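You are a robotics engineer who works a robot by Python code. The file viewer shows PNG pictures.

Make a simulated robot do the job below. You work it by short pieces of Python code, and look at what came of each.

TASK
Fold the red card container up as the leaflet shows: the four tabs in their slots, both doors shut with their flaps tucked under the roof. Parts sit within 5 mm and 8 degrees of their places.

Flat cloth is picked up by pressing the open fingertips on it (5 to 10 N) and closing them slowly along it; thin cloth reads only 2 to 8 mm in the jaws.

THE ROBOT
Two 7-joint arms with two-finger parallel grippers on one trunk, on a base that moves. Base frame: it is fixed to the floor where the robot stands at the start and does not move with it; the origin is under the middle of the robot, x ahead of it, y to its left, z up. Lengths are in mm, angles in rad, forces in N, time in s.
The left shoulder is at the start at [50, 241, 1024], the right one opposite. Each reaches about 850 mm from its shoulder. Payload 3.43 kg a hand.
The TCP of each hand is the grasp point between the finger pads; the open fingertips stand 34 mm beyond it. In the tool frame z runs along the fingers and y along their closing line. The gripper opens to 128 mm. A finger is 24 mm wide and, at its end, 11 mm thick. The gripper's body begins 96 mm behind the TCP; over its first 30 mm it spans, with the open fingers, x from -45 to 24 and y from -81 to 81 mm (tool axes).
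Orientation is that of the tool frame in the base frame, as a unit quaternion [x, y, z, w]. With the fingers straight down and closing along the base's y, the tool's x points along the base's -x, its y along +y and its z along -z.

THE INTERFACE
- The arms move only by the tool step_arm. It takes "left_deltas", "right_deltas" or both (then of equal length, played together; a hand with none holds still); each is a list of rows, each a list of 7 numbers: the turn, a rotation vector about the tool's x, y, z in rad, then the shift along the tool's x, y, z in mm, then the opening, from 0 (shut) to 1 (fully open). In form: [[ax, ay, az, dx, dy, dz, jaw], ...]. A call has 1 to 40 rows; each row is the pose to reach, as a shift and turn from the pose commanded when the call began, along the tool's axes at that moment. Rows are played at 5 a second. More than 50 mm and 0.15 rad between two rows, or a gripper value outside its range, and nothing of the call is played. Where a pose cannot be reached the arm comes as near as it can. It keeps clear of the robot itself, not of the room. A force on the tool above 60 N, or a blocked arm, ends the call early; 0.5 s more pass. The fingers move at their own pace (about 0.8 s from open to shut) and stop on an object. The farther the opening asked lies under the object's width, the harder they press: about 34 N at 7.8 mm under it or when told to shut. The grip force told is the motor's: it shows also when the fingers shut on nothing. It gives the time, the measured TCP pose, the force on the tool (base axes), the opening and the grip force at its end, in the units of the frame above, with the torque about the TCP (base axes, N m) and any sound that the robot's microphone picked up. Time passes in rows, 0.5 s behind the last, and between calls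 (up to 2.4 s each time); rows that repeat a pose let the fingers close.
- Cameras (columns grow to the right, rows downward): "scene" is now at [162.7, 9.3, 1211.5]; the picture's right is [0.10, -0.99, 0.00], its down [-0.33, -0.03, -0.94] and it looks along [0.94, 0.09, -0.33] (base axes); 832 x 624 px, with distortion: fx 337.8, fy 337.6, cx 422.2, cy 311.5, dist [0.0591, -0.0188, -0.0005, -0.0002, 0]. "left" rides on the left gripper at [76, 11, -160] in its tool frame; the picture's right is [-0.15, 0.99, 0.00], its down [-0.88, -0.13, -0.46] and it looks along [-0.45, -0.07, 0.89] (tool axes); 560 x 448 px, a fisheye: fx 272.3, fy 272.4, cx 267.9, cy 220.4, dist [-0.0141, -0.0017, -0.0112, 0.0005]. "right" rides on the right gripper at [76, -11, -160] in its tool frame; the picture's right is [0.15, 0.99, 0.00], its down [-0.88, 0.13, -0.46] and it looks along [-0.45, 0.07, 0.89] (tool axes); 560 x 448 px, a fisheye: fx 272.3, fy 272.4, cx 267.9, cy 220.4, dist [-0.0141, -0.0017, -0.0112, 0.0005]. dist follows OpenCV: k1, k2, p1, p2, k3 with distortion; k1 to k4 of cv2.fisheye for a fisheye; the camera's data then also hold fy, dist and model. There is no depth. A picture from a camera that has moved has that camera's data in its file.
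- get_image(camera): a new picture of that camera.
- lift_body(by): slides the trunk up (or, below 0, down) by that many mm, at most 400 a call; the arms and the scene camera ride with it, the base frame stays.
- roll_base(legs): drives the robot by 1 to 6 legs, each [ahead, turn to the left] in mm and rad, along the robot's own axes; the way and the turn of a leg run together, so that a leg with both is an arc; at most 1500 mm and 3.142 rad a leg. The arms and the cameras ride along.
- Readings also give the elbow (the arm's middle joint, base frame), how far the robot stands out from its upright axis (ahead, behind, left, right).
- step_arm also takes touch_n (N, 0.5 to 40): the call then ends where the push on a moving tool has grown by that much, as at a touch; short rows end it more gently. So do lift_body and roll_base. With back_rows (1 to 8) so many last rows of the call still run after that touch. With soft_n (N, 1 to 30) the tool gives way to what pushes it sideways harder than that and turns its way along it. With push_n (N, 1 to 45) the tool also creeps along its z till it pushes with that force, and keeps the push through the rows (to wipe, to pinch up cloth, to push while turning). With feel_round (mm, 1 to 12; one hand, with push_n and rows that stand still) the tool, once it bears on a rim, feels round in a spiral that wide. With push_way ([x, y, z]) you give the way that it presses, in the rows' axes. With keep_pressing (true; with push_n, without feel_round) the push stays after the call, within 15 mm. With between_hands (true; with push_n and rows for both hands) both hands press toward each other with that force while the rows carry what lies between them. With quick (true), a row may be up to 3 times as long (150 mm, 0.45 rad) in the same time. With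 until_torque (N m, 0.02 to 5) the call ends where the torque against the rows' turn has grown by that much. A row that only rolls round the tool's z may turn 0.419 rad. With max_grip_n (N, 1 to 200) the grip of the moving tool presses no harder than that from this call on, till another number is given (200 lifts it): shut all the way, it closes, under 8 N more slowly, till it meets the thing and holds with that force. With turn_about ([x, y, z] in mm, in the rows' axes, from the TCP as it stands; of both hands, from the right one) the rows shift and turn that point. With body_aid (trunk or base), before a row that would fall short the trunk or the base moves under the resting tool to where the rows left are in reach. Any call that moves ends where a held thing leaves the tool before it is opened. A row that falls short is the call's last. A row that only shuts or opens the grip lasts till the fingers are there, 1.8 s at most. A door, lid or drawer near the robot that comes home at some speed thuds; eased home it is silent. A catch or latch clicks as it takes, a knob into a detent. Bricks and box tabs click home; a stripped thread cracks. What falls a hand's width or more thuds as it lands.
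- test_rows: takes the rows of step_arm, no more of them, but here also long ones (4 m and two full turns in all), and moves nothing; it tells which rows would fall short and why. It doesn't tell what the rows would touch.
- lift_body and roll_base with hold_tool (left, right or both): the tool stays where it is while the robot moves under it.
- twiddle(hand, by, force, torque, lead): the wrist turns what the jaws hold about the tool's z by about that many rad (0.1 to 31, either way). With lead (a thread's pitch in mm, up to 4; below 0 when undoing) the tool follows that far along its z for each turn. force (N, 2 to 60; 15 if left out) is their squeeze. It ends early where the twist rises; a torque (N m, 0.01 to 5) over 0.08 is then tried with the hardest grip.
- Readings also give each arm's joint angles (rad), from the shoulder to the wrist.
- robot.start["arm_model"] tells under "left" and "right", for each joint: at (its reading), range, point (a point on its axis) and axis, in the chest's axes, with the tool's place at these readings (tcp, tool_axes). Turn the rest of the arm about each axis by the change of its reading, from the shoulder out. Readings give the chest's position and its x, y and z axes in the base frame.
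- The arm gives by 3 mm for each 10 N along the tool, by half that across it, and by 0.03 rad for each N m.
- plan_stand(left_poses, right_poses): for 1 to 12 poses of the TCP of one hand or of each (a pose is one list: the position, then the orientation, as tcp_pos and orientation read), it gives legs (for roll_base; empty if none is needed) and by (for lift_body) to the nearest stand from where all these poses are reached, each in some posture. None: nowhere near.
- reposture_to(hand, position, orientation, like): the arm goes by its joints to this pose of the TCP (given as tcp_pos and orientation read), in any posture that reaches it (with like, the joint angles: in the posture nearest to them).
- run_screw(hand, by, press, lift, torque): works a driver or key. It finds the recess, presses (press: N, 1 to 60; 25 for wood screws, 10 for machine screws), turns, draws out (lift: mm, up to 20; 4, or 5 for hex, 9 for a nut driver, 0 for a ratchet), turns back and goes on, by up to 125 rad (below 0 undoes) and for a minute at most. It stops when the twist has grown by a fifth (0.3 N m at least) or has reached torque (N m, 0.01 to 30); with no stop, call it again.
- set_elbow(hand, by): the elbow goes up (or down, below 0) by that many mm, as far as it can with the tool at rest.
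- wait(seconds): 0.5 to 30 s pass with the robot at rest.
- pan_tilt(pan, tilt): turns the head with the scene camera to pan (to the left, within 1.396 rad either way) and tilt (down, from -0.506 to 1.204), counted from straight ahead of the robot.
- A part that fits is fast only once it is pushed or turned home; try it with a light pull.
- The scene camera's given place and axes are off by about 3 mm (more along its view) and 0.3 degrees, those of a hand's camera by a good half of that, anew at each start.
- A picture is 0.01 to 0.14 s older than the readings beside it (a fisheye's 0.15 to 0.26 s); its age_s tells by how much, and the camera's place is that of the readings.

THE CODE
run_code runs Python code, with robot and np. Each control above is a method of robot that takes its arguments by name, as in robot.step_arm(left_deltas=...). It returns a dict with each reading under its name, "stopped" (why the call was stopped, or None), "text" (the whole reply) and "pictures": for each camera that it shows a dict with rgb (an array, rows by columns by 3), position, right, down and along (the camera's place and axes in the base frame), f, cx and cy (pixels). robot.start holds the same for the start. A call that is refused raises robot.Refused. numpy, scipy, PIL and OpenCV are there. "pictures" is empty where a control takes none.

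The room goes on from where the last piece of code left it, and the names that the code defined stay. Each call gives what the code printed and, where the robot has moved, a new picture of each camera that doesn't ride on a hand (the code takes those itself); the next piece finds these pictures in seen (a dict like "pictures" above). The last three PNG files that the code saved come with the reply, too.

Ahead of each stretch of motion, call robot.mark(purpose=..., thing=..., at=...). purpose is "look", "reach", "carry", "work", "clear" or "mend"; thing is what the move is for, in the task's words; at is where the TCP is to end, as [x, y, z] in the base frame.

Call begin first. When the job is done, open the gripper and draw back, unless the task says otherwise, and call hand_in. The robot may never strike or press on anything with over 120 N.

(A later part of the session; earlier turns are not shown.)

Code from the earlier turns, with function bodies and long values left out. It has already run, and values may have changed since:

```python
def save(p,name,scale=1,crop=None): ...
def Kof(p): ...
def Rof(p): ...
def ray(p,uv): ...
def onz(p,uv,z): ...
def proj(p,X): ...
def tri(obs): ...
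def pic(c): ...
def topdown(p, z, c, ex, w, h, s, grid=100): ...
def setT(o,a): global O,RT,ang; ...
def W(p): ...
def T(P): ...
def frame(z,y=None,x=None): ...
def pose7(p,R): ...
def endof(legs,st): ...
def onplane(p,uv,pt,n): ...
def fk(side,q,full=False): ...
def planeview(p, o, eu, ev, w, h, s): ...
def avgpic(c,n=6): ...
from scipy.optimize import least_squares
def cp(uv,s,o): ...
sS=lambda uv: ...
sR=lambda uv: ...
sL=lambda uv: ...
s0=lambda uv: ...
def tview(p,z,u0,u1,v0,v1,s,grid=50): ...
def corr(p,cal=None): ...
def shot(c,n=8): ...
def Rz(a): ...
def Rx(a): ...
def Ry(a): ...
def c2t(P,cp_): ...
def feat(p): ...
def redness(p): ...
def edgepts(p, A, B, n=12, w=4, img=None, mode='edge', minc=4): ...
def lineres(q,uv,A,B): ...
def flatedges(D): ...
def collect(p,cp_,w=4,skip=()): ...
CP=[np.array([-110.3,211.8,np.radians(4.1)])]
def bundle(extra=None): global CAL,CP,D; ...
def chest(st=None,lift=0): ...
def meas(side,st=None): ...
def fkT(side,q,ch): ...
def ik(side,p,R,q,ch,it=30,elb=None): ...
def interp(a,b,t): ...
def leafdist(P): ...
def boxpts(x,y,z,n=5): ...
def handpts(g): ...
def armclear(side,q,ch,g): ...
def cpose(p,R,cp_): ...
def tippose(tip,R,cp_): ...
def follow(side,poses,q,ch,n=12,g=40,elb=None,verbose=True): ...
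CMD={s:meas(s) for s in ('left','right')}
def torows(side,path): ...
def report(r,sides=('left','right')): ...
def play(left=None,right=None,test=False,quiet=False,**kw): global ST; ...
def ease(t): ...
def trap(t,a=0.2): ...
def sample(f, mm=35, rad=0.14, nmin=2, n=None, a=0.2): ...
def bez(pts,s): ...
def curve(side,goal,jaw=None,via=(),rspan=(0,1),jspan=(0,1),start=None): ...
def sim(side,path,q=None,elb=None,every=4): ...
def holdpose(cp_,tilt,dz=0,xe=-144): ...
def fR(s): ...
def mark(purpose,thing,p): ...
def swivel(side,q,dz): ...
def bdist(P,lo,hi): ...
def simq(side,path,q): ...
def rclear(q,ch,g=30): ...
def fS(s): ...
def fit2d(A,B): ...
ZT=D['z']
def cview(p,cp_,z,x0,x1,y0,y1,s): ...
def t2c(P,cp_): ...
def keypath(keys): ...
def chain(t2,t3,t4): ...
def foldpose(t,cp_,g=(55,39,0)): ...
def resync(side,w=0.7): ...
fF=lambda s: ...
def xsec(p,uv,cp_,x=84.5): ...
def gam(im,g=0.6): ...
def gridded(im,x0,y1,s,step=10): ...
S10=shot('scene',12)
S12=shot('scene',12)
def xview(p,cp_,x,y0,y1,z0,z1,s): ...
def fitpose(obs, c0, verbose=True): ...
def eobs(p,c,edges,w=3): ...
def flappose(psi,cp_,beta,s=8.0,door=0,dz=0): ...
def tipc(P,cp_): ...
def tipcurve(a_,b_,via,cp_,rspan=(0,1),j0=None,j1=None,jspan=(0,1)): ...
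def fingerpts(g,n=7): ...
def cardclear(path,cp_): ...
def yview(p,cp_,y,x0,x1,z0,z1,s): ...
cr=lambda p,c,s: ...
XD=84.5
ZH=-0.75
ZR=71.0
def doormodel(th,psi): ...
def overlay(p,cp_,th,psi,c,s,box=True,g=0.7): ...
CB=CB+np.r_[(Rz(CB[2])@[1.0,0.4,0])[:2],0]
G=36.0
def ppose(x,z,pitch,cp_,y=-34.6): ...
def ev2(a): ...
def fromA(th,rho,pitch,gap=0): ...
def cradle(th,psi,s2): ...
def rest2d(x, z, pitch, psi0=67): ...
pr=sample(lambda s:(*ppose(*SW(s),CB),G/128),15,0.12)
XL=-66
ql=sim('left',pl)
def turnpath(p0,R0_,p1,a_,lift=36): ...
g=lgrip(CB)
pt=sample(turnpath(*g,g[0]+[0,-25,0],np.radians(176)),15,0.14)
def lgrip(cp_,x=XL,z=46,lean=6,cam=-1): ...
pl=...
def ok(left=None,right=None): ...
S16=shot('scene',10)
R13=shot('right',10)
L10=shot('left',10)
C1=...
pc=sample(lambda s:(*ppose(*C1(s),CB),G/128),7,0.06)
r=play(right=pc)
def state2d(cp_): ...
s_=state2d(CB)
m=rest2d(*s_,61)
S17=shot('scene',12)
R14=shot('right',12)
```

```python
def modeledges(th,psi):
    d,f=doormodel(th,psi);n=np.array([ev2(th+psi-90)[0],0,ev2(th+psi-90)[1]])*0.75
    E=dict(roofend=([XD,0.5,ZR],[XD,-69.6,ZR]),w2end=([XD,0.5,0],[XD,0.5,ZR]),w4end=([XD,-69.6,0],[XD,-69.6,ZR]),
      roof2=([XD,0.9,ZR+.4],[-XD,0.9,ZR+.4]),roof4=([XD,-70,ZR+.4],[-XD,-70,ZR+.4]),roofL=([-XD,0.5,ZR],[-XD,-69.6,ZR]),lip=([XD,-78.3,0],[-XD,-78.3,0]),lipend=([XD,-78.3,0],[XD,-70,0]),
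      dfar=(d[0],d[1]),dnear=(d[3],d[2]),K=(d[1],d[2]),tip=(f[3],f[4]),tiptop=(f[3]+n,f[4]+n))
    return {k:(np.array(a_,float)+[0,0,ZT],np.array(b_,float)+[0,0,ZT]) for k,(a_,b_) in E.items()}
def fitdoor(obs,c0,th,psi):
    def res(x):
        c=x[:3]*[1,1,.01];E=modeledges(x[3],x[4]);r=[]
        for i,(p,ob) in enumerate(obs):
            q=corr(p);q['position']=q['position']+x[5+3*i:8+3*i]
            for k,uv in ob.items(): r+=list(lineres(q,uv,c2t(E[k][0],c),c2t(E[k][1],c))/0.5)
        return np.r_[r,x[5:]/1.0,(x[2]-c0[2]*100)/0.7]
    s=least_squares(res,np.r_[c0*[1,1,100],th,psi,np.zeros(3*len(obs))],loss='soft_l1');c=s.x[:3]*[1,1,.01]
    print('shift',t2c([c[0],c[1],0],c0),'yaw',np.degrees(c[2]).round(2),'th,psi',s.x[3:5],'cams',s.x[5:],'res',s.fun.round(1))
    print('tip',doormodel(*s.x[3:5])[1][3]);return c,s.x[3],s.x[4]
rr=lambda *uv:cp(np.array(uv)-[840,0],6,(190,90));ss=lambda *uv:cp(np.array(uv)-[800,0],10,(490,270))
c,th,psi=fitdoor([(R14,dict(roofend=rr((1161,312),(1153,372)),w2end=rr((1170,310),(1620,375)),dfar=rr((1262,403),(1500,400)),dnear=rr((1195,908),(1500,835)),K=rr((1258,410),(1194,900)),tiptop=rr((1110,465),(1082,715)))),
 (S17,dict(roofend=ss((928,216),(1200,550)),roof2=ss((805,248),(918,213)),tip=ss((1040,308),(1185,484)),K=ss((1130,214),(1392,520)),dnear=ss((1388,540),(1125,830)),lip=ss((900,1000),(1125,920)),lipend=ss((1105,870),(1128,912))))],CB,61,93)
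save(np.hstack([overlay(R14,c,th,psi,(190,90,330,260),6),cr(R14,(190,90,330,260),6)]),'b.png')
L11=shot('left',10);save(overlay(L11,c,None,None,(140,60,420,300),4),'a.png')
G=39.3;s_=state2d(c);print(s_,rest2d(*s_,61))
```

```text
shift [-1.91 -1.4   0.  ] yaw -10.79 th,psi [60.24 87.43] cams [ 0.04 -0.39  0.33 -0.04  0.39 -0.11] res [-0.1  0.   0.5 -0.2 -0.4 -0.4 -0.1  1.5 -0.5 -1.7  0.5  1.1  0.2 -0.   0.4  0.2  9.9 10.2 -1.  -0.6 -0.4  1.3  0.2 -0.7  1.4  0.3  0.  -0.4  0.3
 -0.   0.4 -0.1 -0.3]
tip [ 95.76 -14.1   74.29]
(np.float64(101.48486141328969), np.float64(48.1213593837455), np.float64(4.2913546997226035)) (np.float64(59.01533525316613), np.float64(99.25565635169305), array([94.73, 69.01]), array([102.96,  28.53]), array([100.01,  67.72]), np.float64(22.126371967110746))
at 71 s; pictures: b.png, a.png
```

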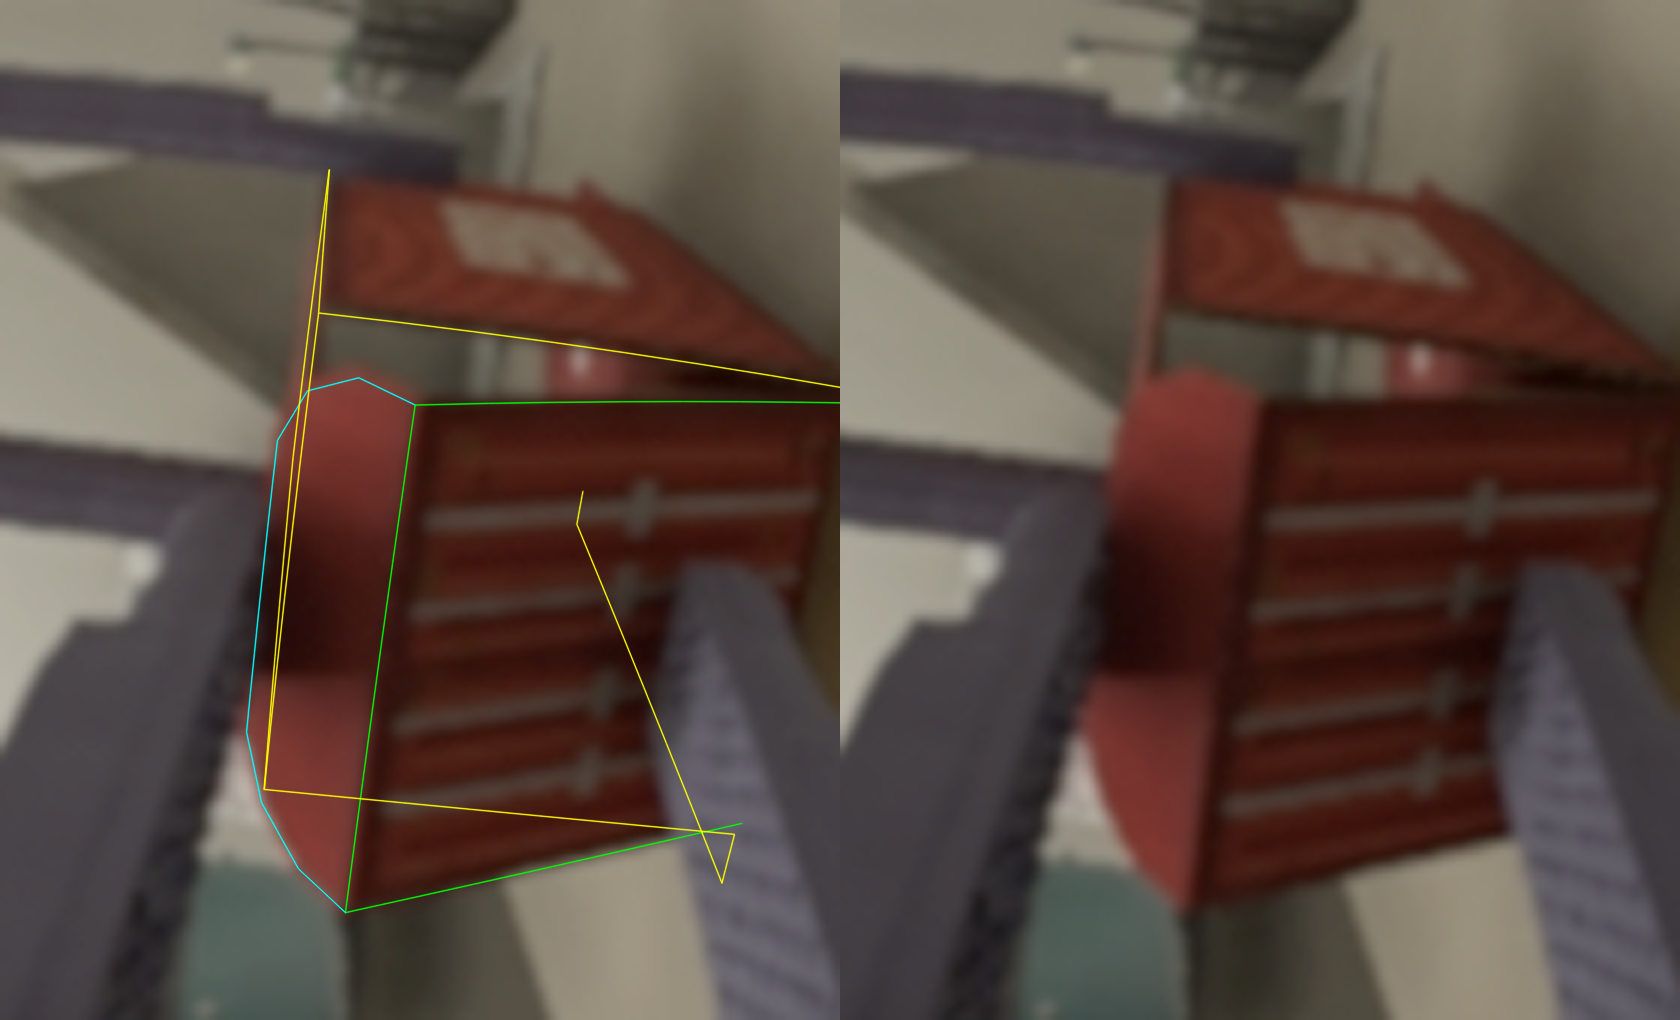

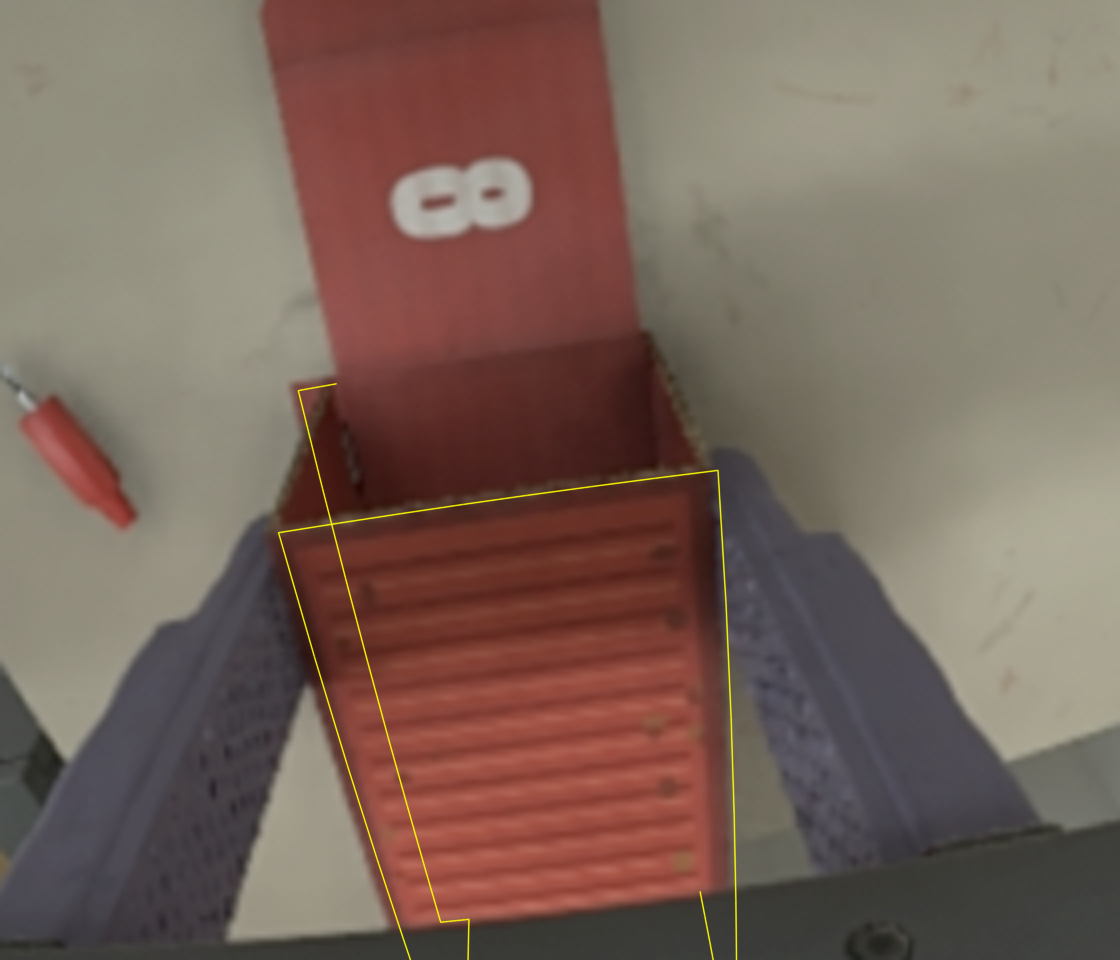

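```python
r=robot.get_image(camera='right');print(r['text'])
ST=robot.wait(seconds=0.5);report(ST)
R15=shot('right',8)
save(np.hstack([cr(p,(130,120,420,310),3) for p in (R13,R15)]),'a.png')
```

```text
taken
left p [-139.38  148.88   68.3 ] err [-0.15 -0.12 -0.21] rot [ 0.13 -0.2   0.1 ] F [-1.64 -0.25  0.7 ] M [ 0.03 -0.01  0.04] w 71.4 gf 10.0
     q [1.696, -0.248, -1.597, 1.347, 1.724, -1.438, -0.187] elbow [-463.  135.  311.] [ 34.  38. 122.]
right p [ 60.47 112.6   42.1 ] err [ 0.18 -0.18 -0.07] rot [-0.02  0.02  0.11] F [ 0.78  0.28 -0.4 ] M [-0.08 -0.03  0.01] w 36.4 gf 1.2
     q [0.515, 1.611, -1.316, 1.489, 0.103, 1.499, -0.791] elbow [ 240. -139.  269.] 
stopped None ['time_s: 71.4'] chest z 1105.2
at 71 s; pictures: scene, a.png
```

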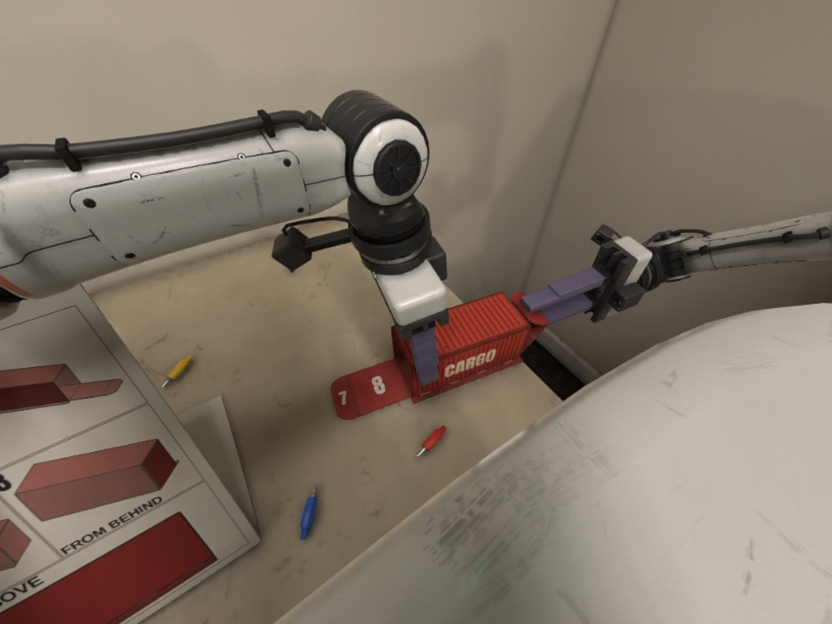

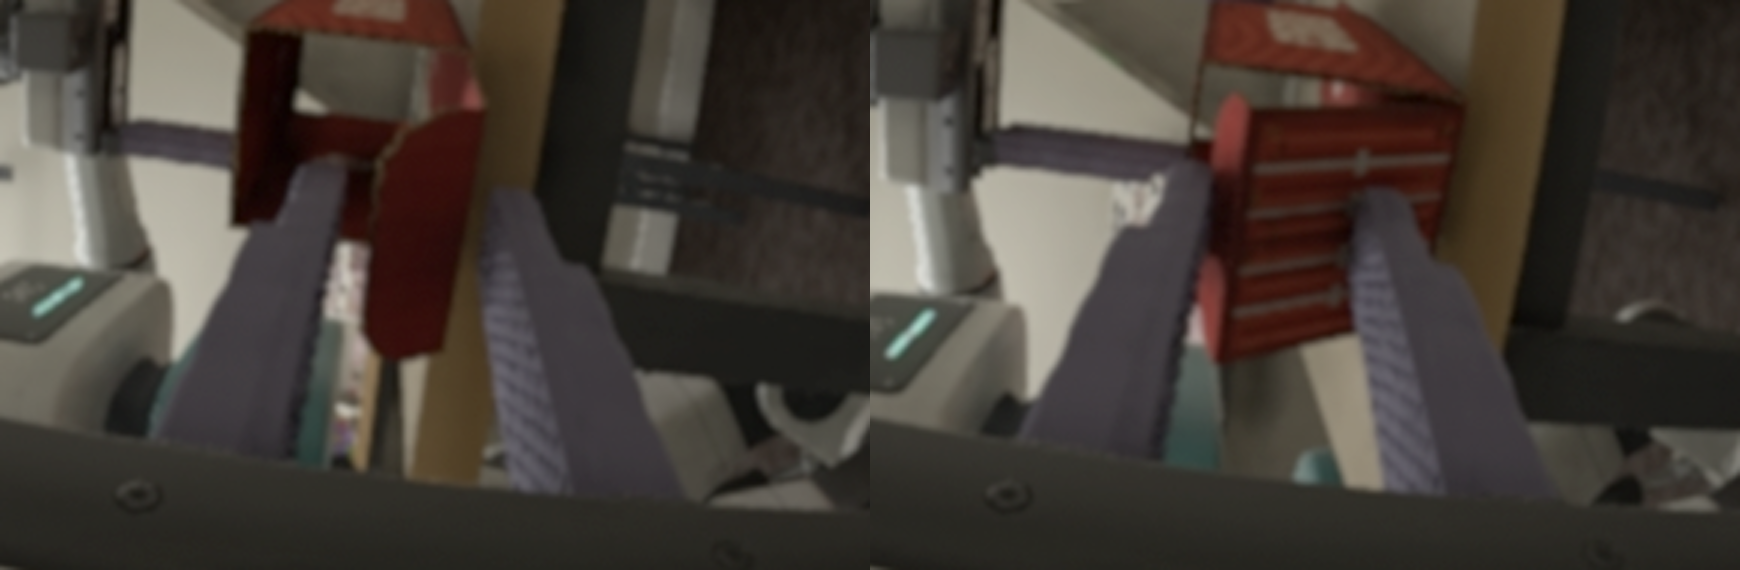

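```python
G=36.0;CB=c
S18=shot('scene',12);R15=shot('right',12)
s_=state2d(CB);m=rest2d(*s_,61);print(s_,m)
save(np.hstack([overlay(R15,CB,m[0],m[1],(190,90,330,260),6),cr(R15,(190,90,330,260),6)]),'b.png')
save(np.hstack([overlay(S18,CB,m[0],m[1],(490,270,570,370),10),cr(S18,(490,270,570,370),10)]),'c.png')
```

```text
(np.float64(101.62278886011336), np.float64(48.06713984543243), np.float64(4.213982818565112)) (np.float64(60.33255014580411), np.float64(102.92344549023454), array([92.57, 67.56]), array([102.95,  30.12]), array([100.3 ,  66.02]), np.float64(19.663428420729847))
at 71 s; pictures: b.png, c.png
```

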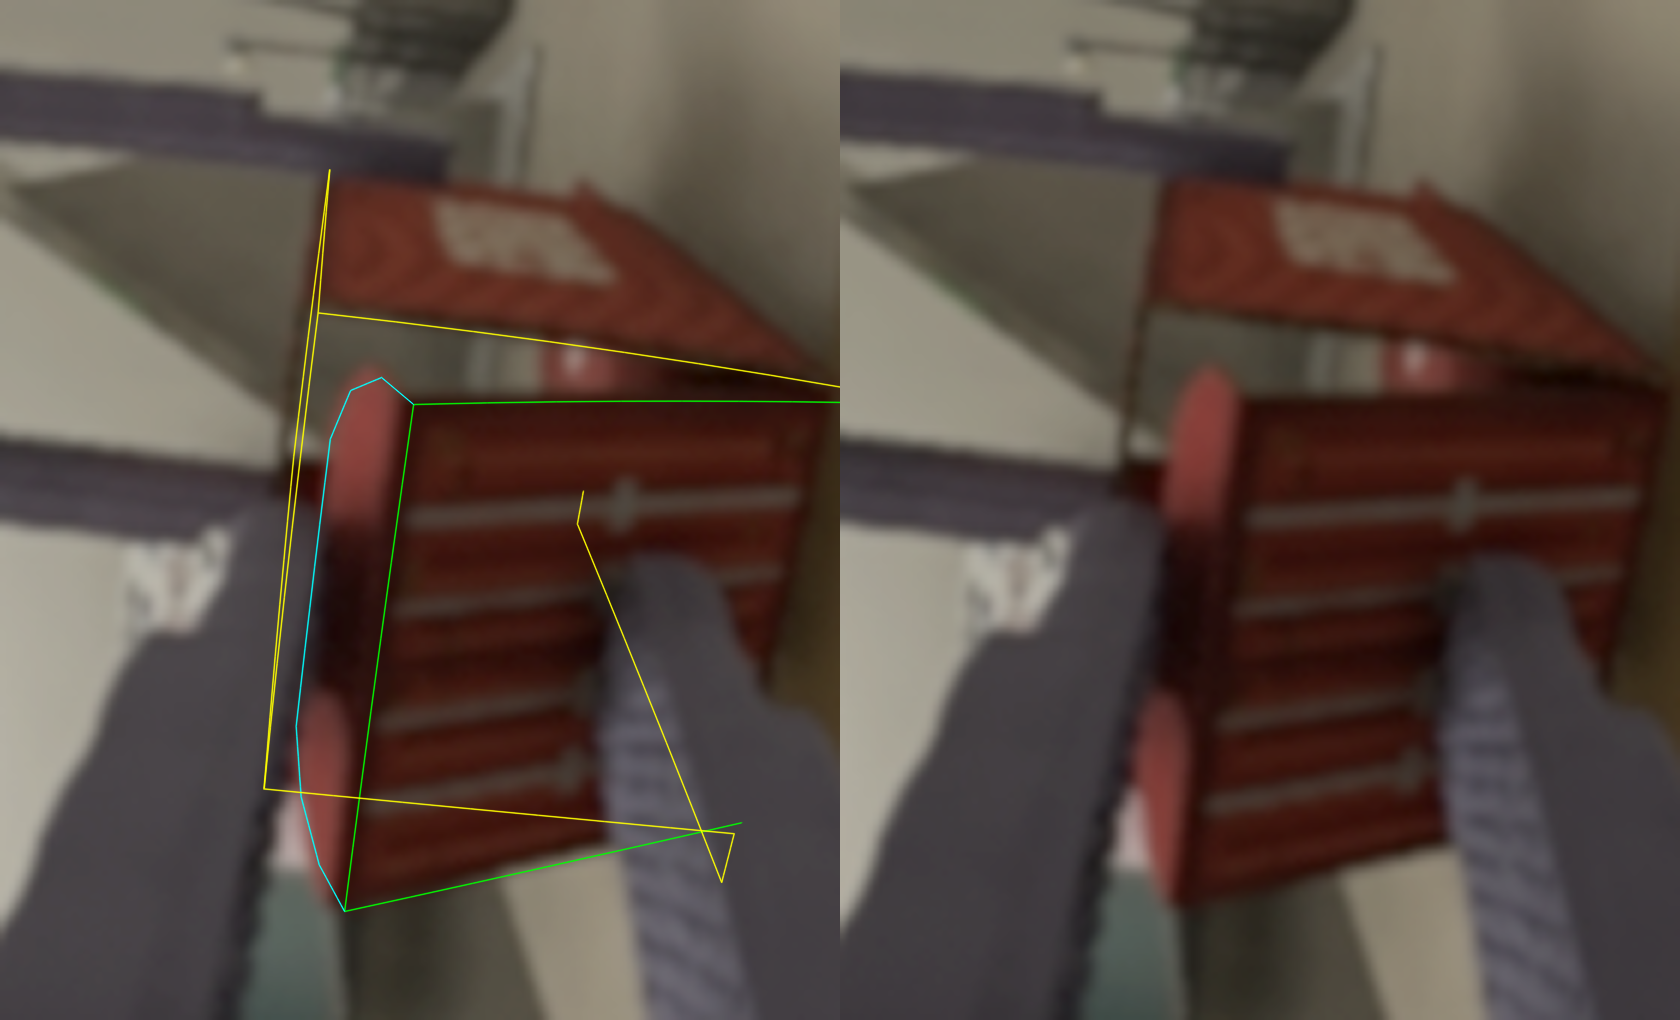

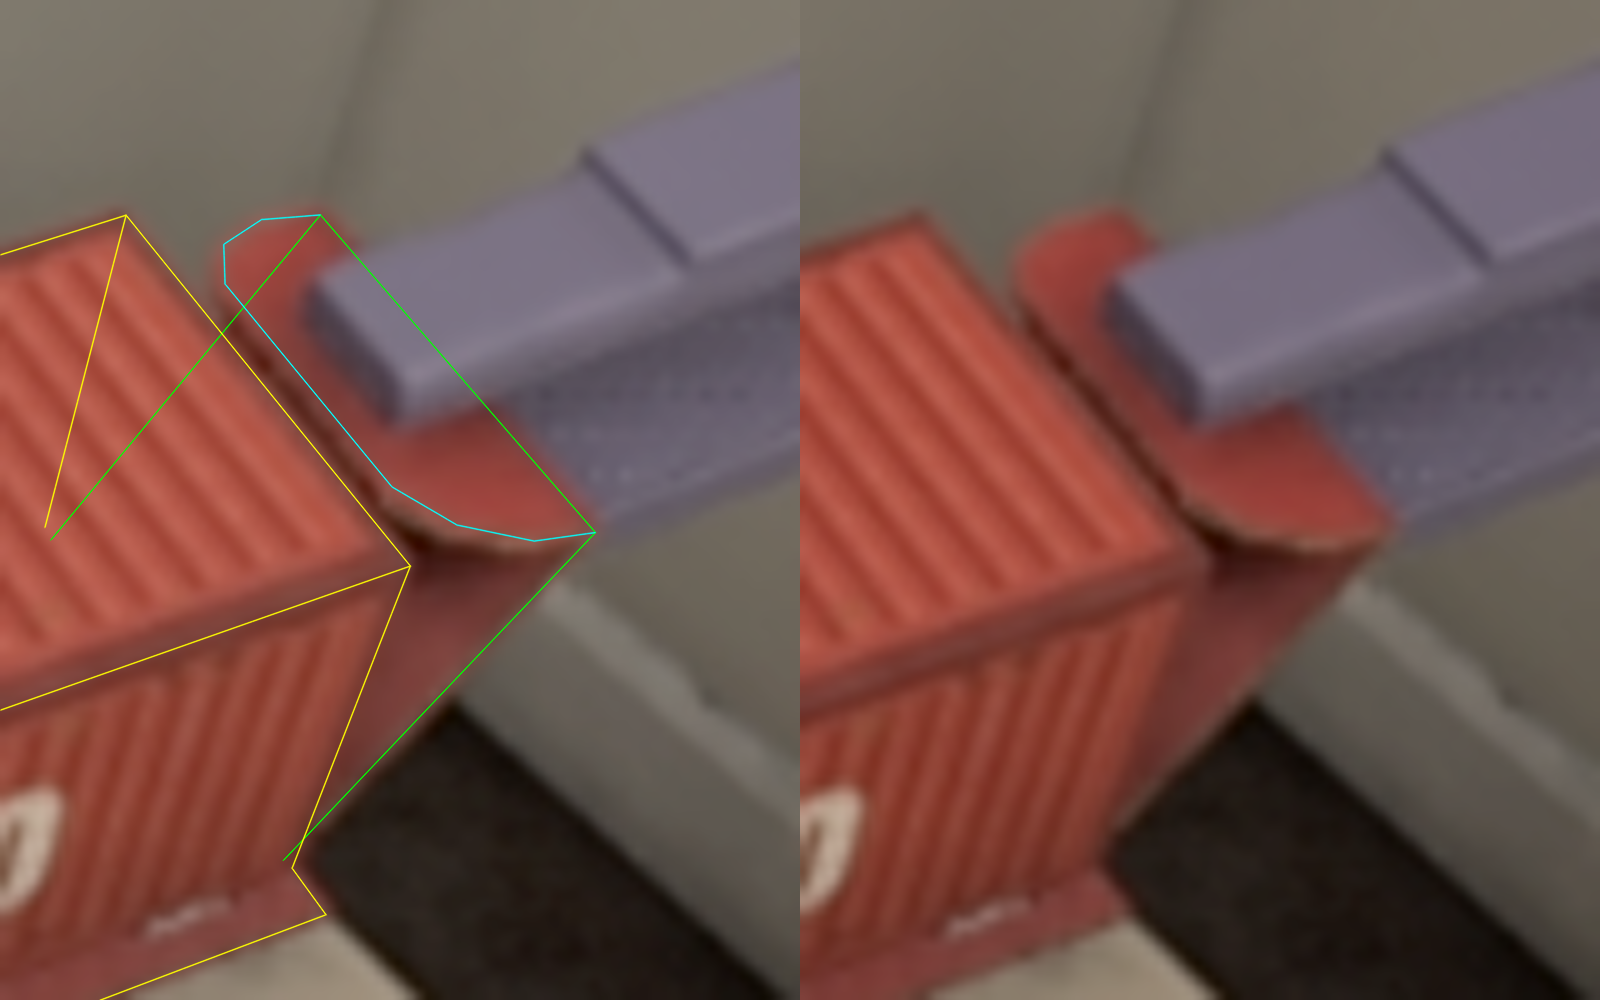

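```python
def cmd2d(cp_):
    P=CMD['right'];t=tipc(P,cp_);z=P[1][:,2]@Rz(cp_[2]);return np.array([t[0],t[2],np.degrees(np.arctan2(-z[2],-z[0]))]),t[1]
def about(k,a_):
    h=np.array([XD,ZH]);d=np.array(k[:2])-h;c_,s_=ev2(a_);return [*(h+[c_*d[0]-s_*d[1],s_*d[0]+c_*d[1]]),k[2]+a_]
k0,yy=cmd2d(CB);print(k0,yy,rest2d(*about(k0,10),61))
pc=sample(lambda s:(*ppose(*about(k0,10*s),CB,yy),G/128),4,0.04);print(len(pc))
mark('work','flap 5 under the roof',pc[-1][0])
r=play(right=pc,touch_n=8,max_grip_n=200);report(r,['left'])
S19=shot('scene',12);R16=shot('right',12)
s_=state2d(CB);m=rest2d(*s_,61);print(s_,m)
save(np.hstack([overlay(R16,CB,m[0],m[1],(190,90,330,260),6),cr(R16,(190,90,330,260),6)]),'b.png')
save(np.hstack([overlay(S19,CB,m[0],m[1],(490,270,570,370),10),cr(S19,(490,270,570,370),10)]),'c.png')
```

```text
[101.41  48.13   4.23] -32.99420908831858 (np.float64(70.66726267102993), np.float64(102.8760201931288), array([80.18, 67.92]), array([97.09, 32.87]), array([88.24, 67.77]), np.float64(19.49061939798451))
6
right p [ 51.21 113.88  49.7 ] err [ 0.46 -0.65 -0.51] rot [ 0.02  0.14 -0.05] F [ 1.83  0.14 -1.5 ] M [ 0.    0.   -0.04] w 36.3 gf 2.0
     q [0.541, 1.726, -1.255, 1.646, -0.009, 1.33, -0.684] elbow [ 237. -157.  302.] 
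stopped None ['time_s: 73.1', "right joints allow a turn about the tool's z of: [4.538, -2.269]"] chest z 1105.2
left p [-139.6   148.85   68.3 ] err [-0.38 -0.15 -0.21] rot [ 0.13 -0.2   0.1 ] F [-2.41  0.2   0.8 ] M [-0.01  0.03 -0.01] w 71.4 gf 10.1
     q [1.696, -0.248, -1.597, 1.349, 1.724, -1.438, -0.187] elbow [-463.  135.  311.] [ 34.  38. 122.]
stopped None ['time_s: 73.1', "right joints allow a turn about the tool's z of: [4.538, -2.269]"] chest z 1105.2
(np.float64(93.21495136716814), np.float64(49.88658888378989), np.float64(14.093045215971387)) (np.float64(69.66204860211195), np.float64(104.0821369591724), array([81.32, 67.41]), array([97.6 , 32.43]), array([88.83, 67.34]), np.float64(20.03820271584906))
at 73 s; pictures: scene, b.png, c.png
```

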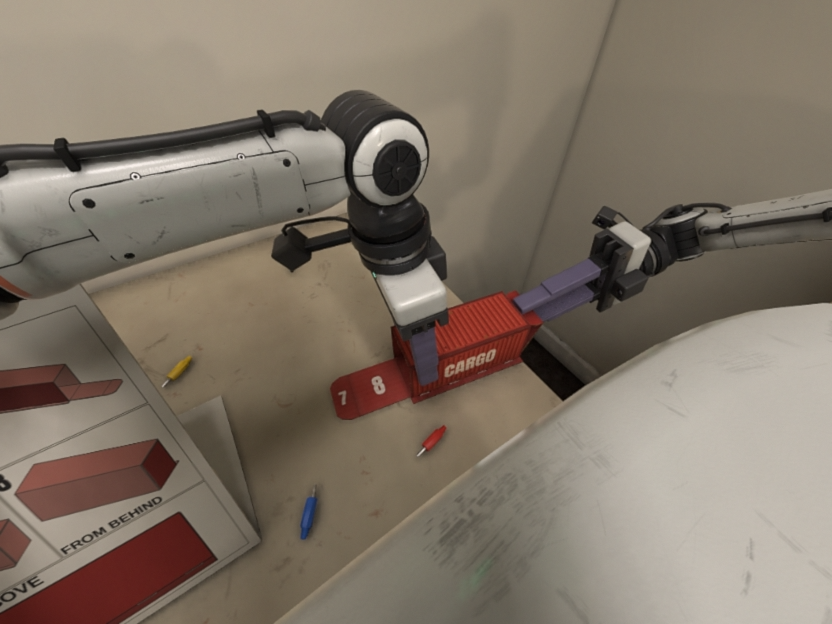

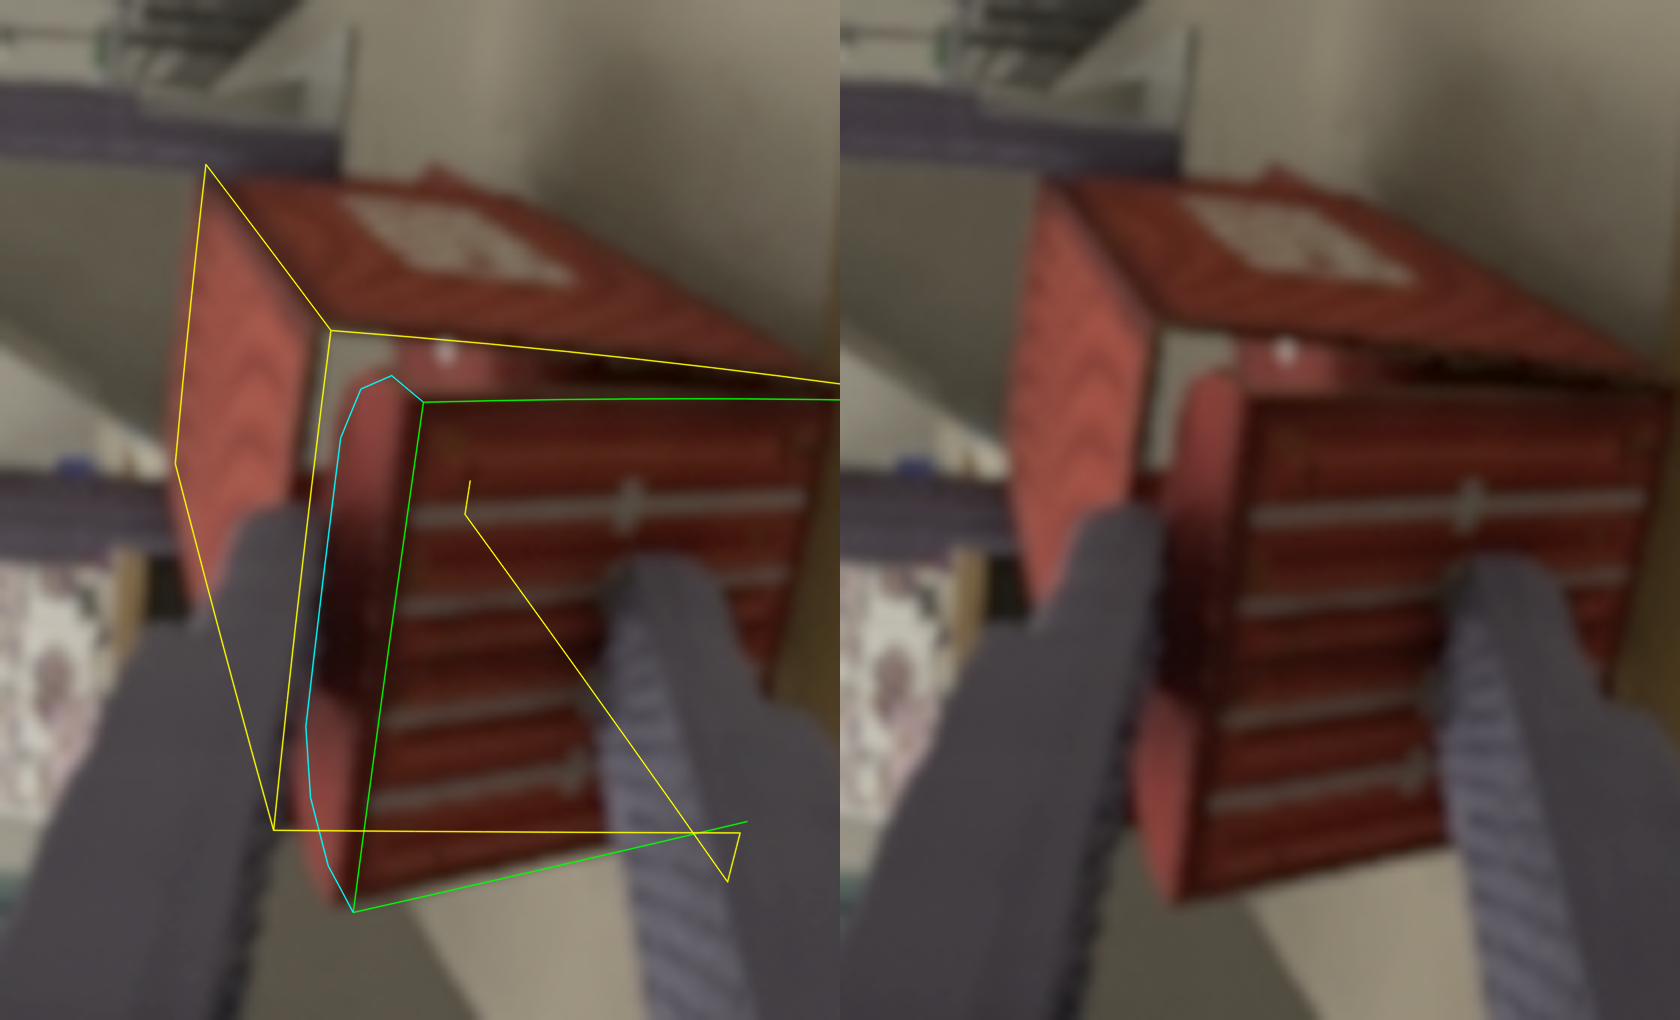

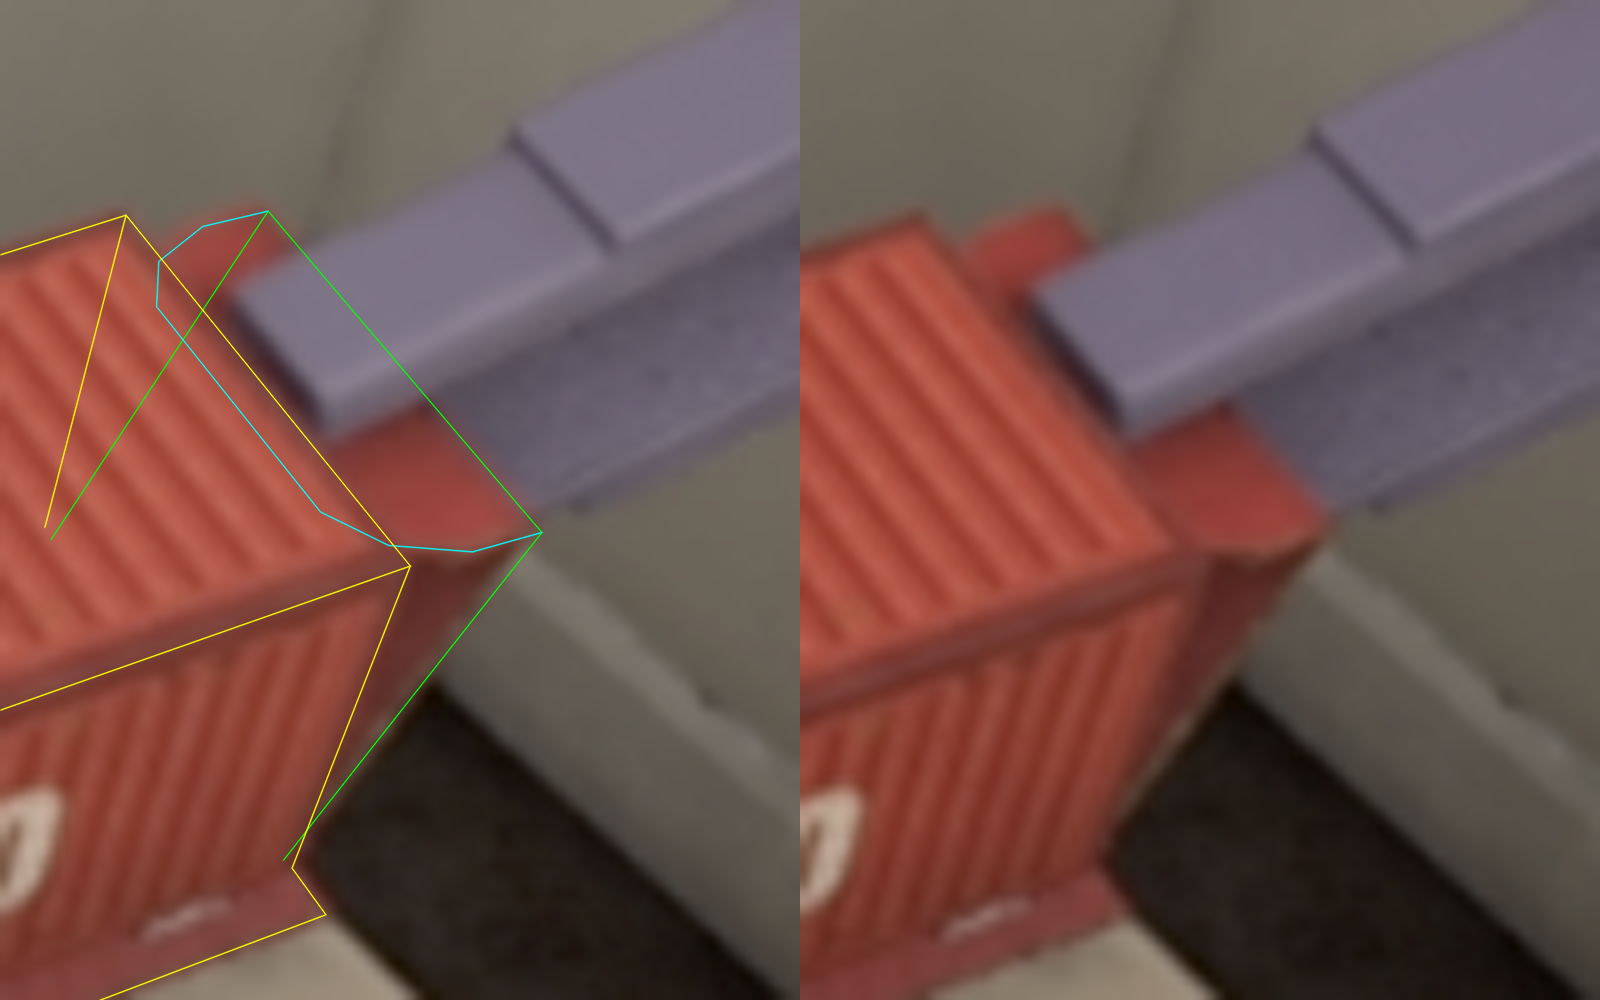

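```python
k0,yy=cmd2d(CB)
C3=keypath([k0,fromA(76,37.5,8),fromA(81,39,3),fromA(86,40.5,0.5),fromA(91,41.5,1.5)])
for s in np.linspace(0,1,9):
    th,psi,tip,A,B,d=rest2d(*C3(s));print(C3(s),'th %.1f'%th,'A',A,'B',B)
pc=sample(lambda s:(*ppose(*C3(s),CB,yy),G/128),3,0.045);print(len(pc))
mark('work','door 6',pc[-1][0])
r=play(right=pc,touch_n=8);report(r,['left'])
S20=shot('scene',12);R17=shot('right',12)
s_=state2d(CB);m=rest2d(*s_,61);print(s_,m)
save(np.hstack([overlay(R17,CB,m[0],180-m[0],(190,90,330,260),6),cr(R17,(190,90,330,260),6)]),'b.png')
save(np.hstack([overlay(S20,CB,m[0],180-m[0],(490,270,570,370),10),cr(S20,(490,270,570,370),10)]),'c.png')
```

```text
[92.67 50.32 14.23] th 70.7 A [97.09 32.87] B [88.24 67.77]
[92.43 51.44 11.88] th 72.6 A [96.14 33.83] B [88.73 69.05]
[92.08 52.55  9.55] th 74.6 A [95.06 34.8 ] B [89.09 70.3 ]
[91.64 53.63  7.22] th 76.7 A [93.91 35.78] B [89.38 71.49]
[91.08 54.68  4.82] th 78.9 A [92.59 36.74] B [89.57 72.62]
[90.25 55.8   2.72] th 81.4 A [91.11 37.82] B [89.4  73.78]
[88.69 57.15  0.78] th 84.7 A [88.94 39.15] B [88.45 75.15]
[86.65 58.11  0.57] th 87.8 A [86.83 40.11] B [86.47 76.11]
[84.05 58.75  1.5 ] th 91.0 A [84.53 40.76] B [83.58 76.74]
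9
right p [ 44.97 115.5   48.7 ] err [ 1.66 -0.45 -2.48] rot [-0.07  0.06 -0.32] F [ 4.66 -0.14 -1.8 ] M [-0.04 -0.11  0.02] w 36.3 gf 0.8
     q [0.508, 1.613, -1.314, 1.539, 0.145, 1.478, -0.803] elbow [ 239. -137.  271.] 
stopped None ['time_s: 75.2', "right joints allow a turn about the tool's z of: [3.665, -2.094]"] chest z 1105.2
left p [-139.99  149.43   70.6 ] err [-0.76  0.43  2.09] rot [ 0.12 -0.09 -0.12] F [-3.94  1.22  1.7 ] M [-0.01 -0.08 -0.06] w 71.4 gf 10.0
     q [1.696, -0.243, -1.597, 1.351, 1.726, -1.438, -0.19] elbow [-463.  137.  309.] [ 33.  38. 120.]
stopped None ['time_s: 75.2', "right joints allow a turn about the tool's z of: [3.665, -2.094]"] chest z 1105.2
(np.float64(85.77232417300415), np.float64(56.2999191708693), np.float64(1.4588206518874718)) (np.float64(88.56211766701789), 61, array([62.53, 82.66]), array([86.23, 38.31]), array([85.31, 74.29]), np.float64(5.643113743966031))
at 75 s; pictures: scene, b.png, c.png
```

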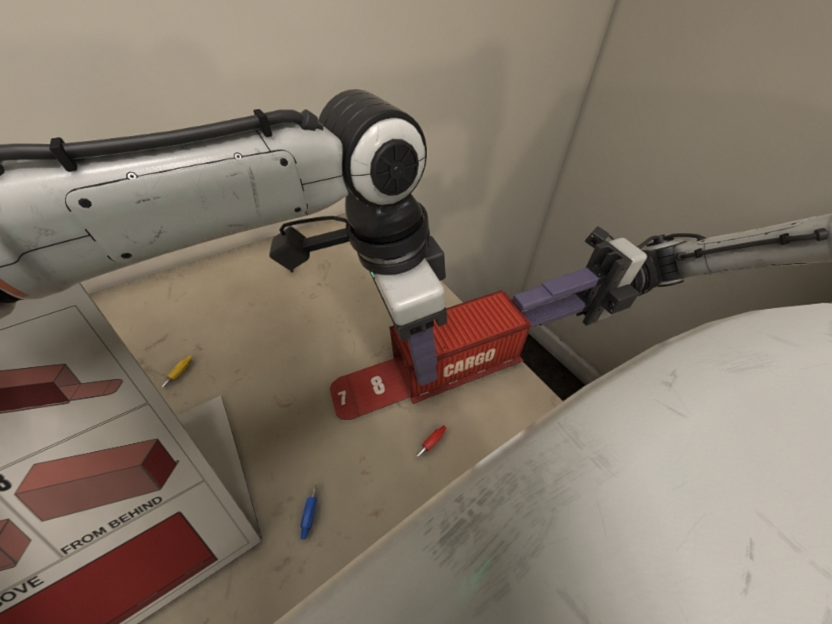

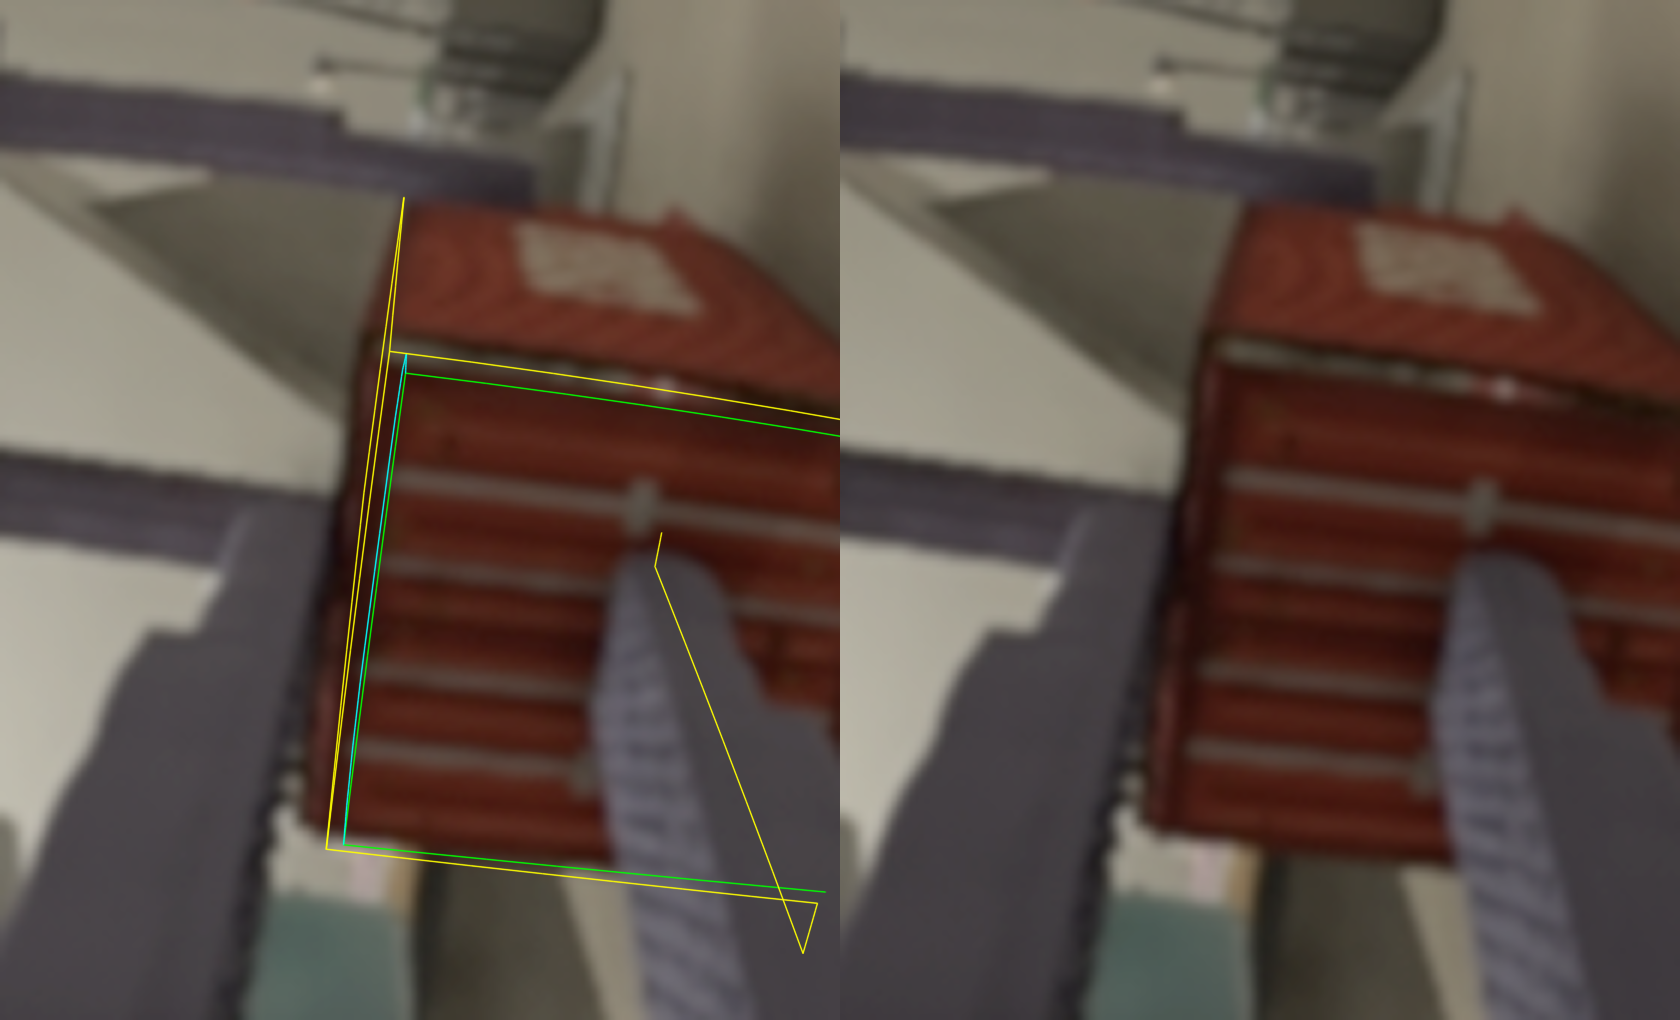

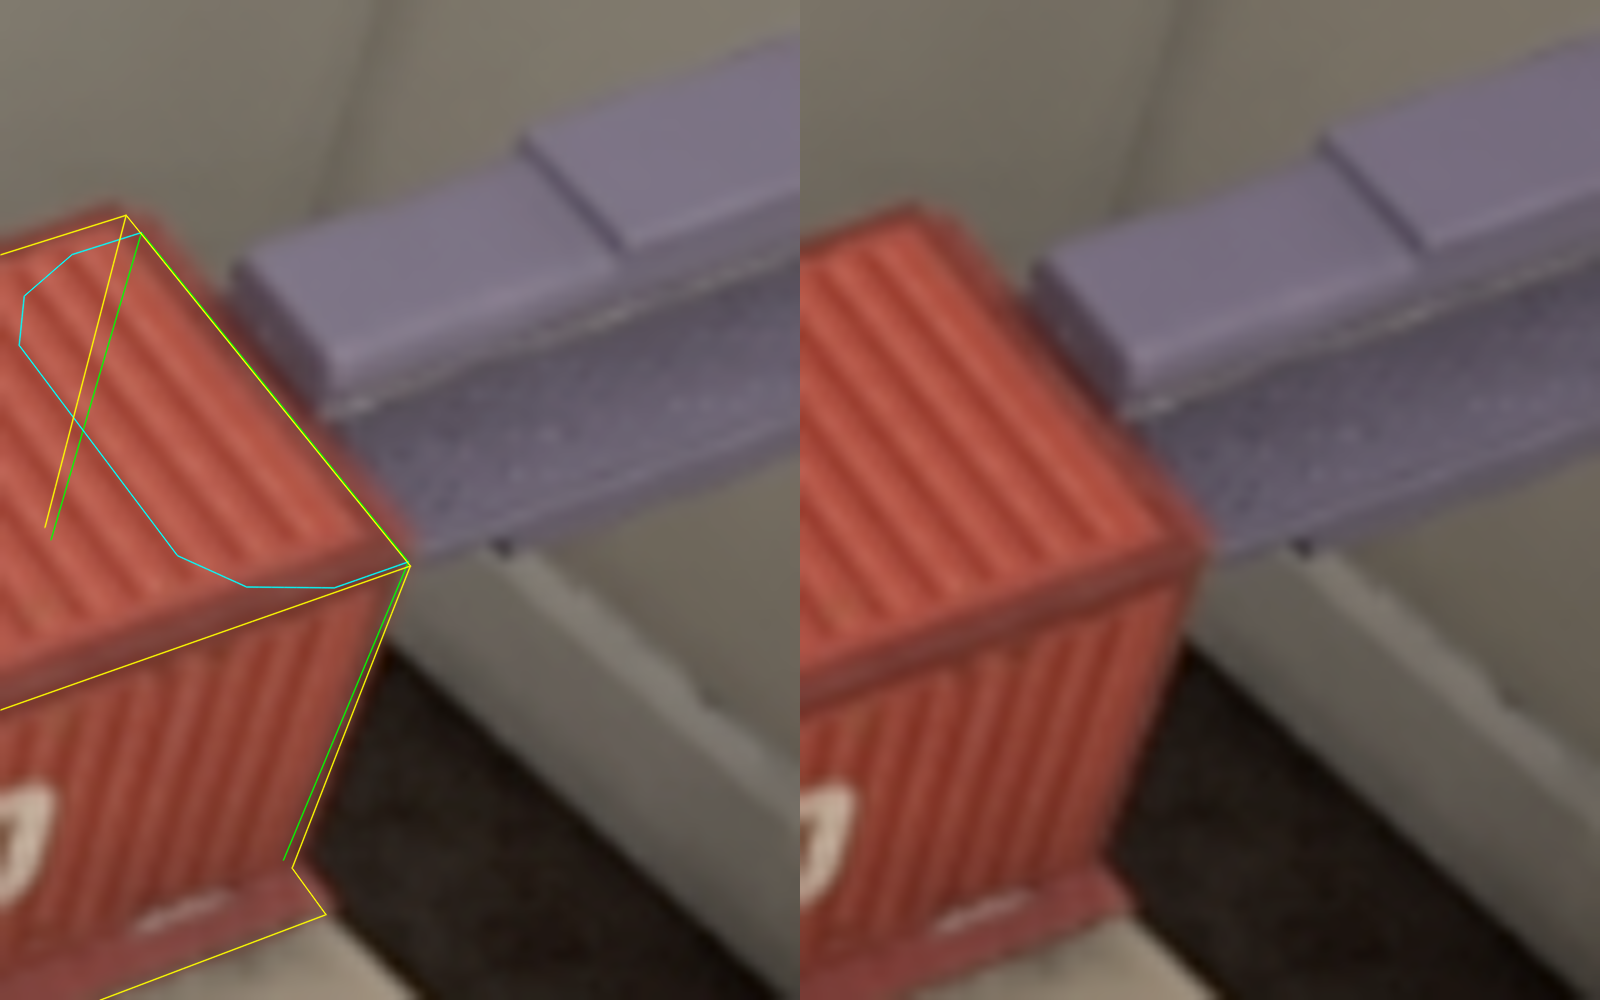

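```python
L12=shot('left',12)
ims=[gridded(gam(cview(p,c_,ZT,-100,100,-90,-55,8)),-100,-55,8) for p,c_ in ((S10,CP[1]),(S12,CP[1]),(S18,CB),(S19,CB),(S20,CB))]
save(np.vstack(ims),'a.png')
save(np.hstack([cr(p,(200,135,260,205),9) for p in (L10,L11,L12)]),'b.png')
```

```text
at 75 s; pictures: a.png, b.png
```

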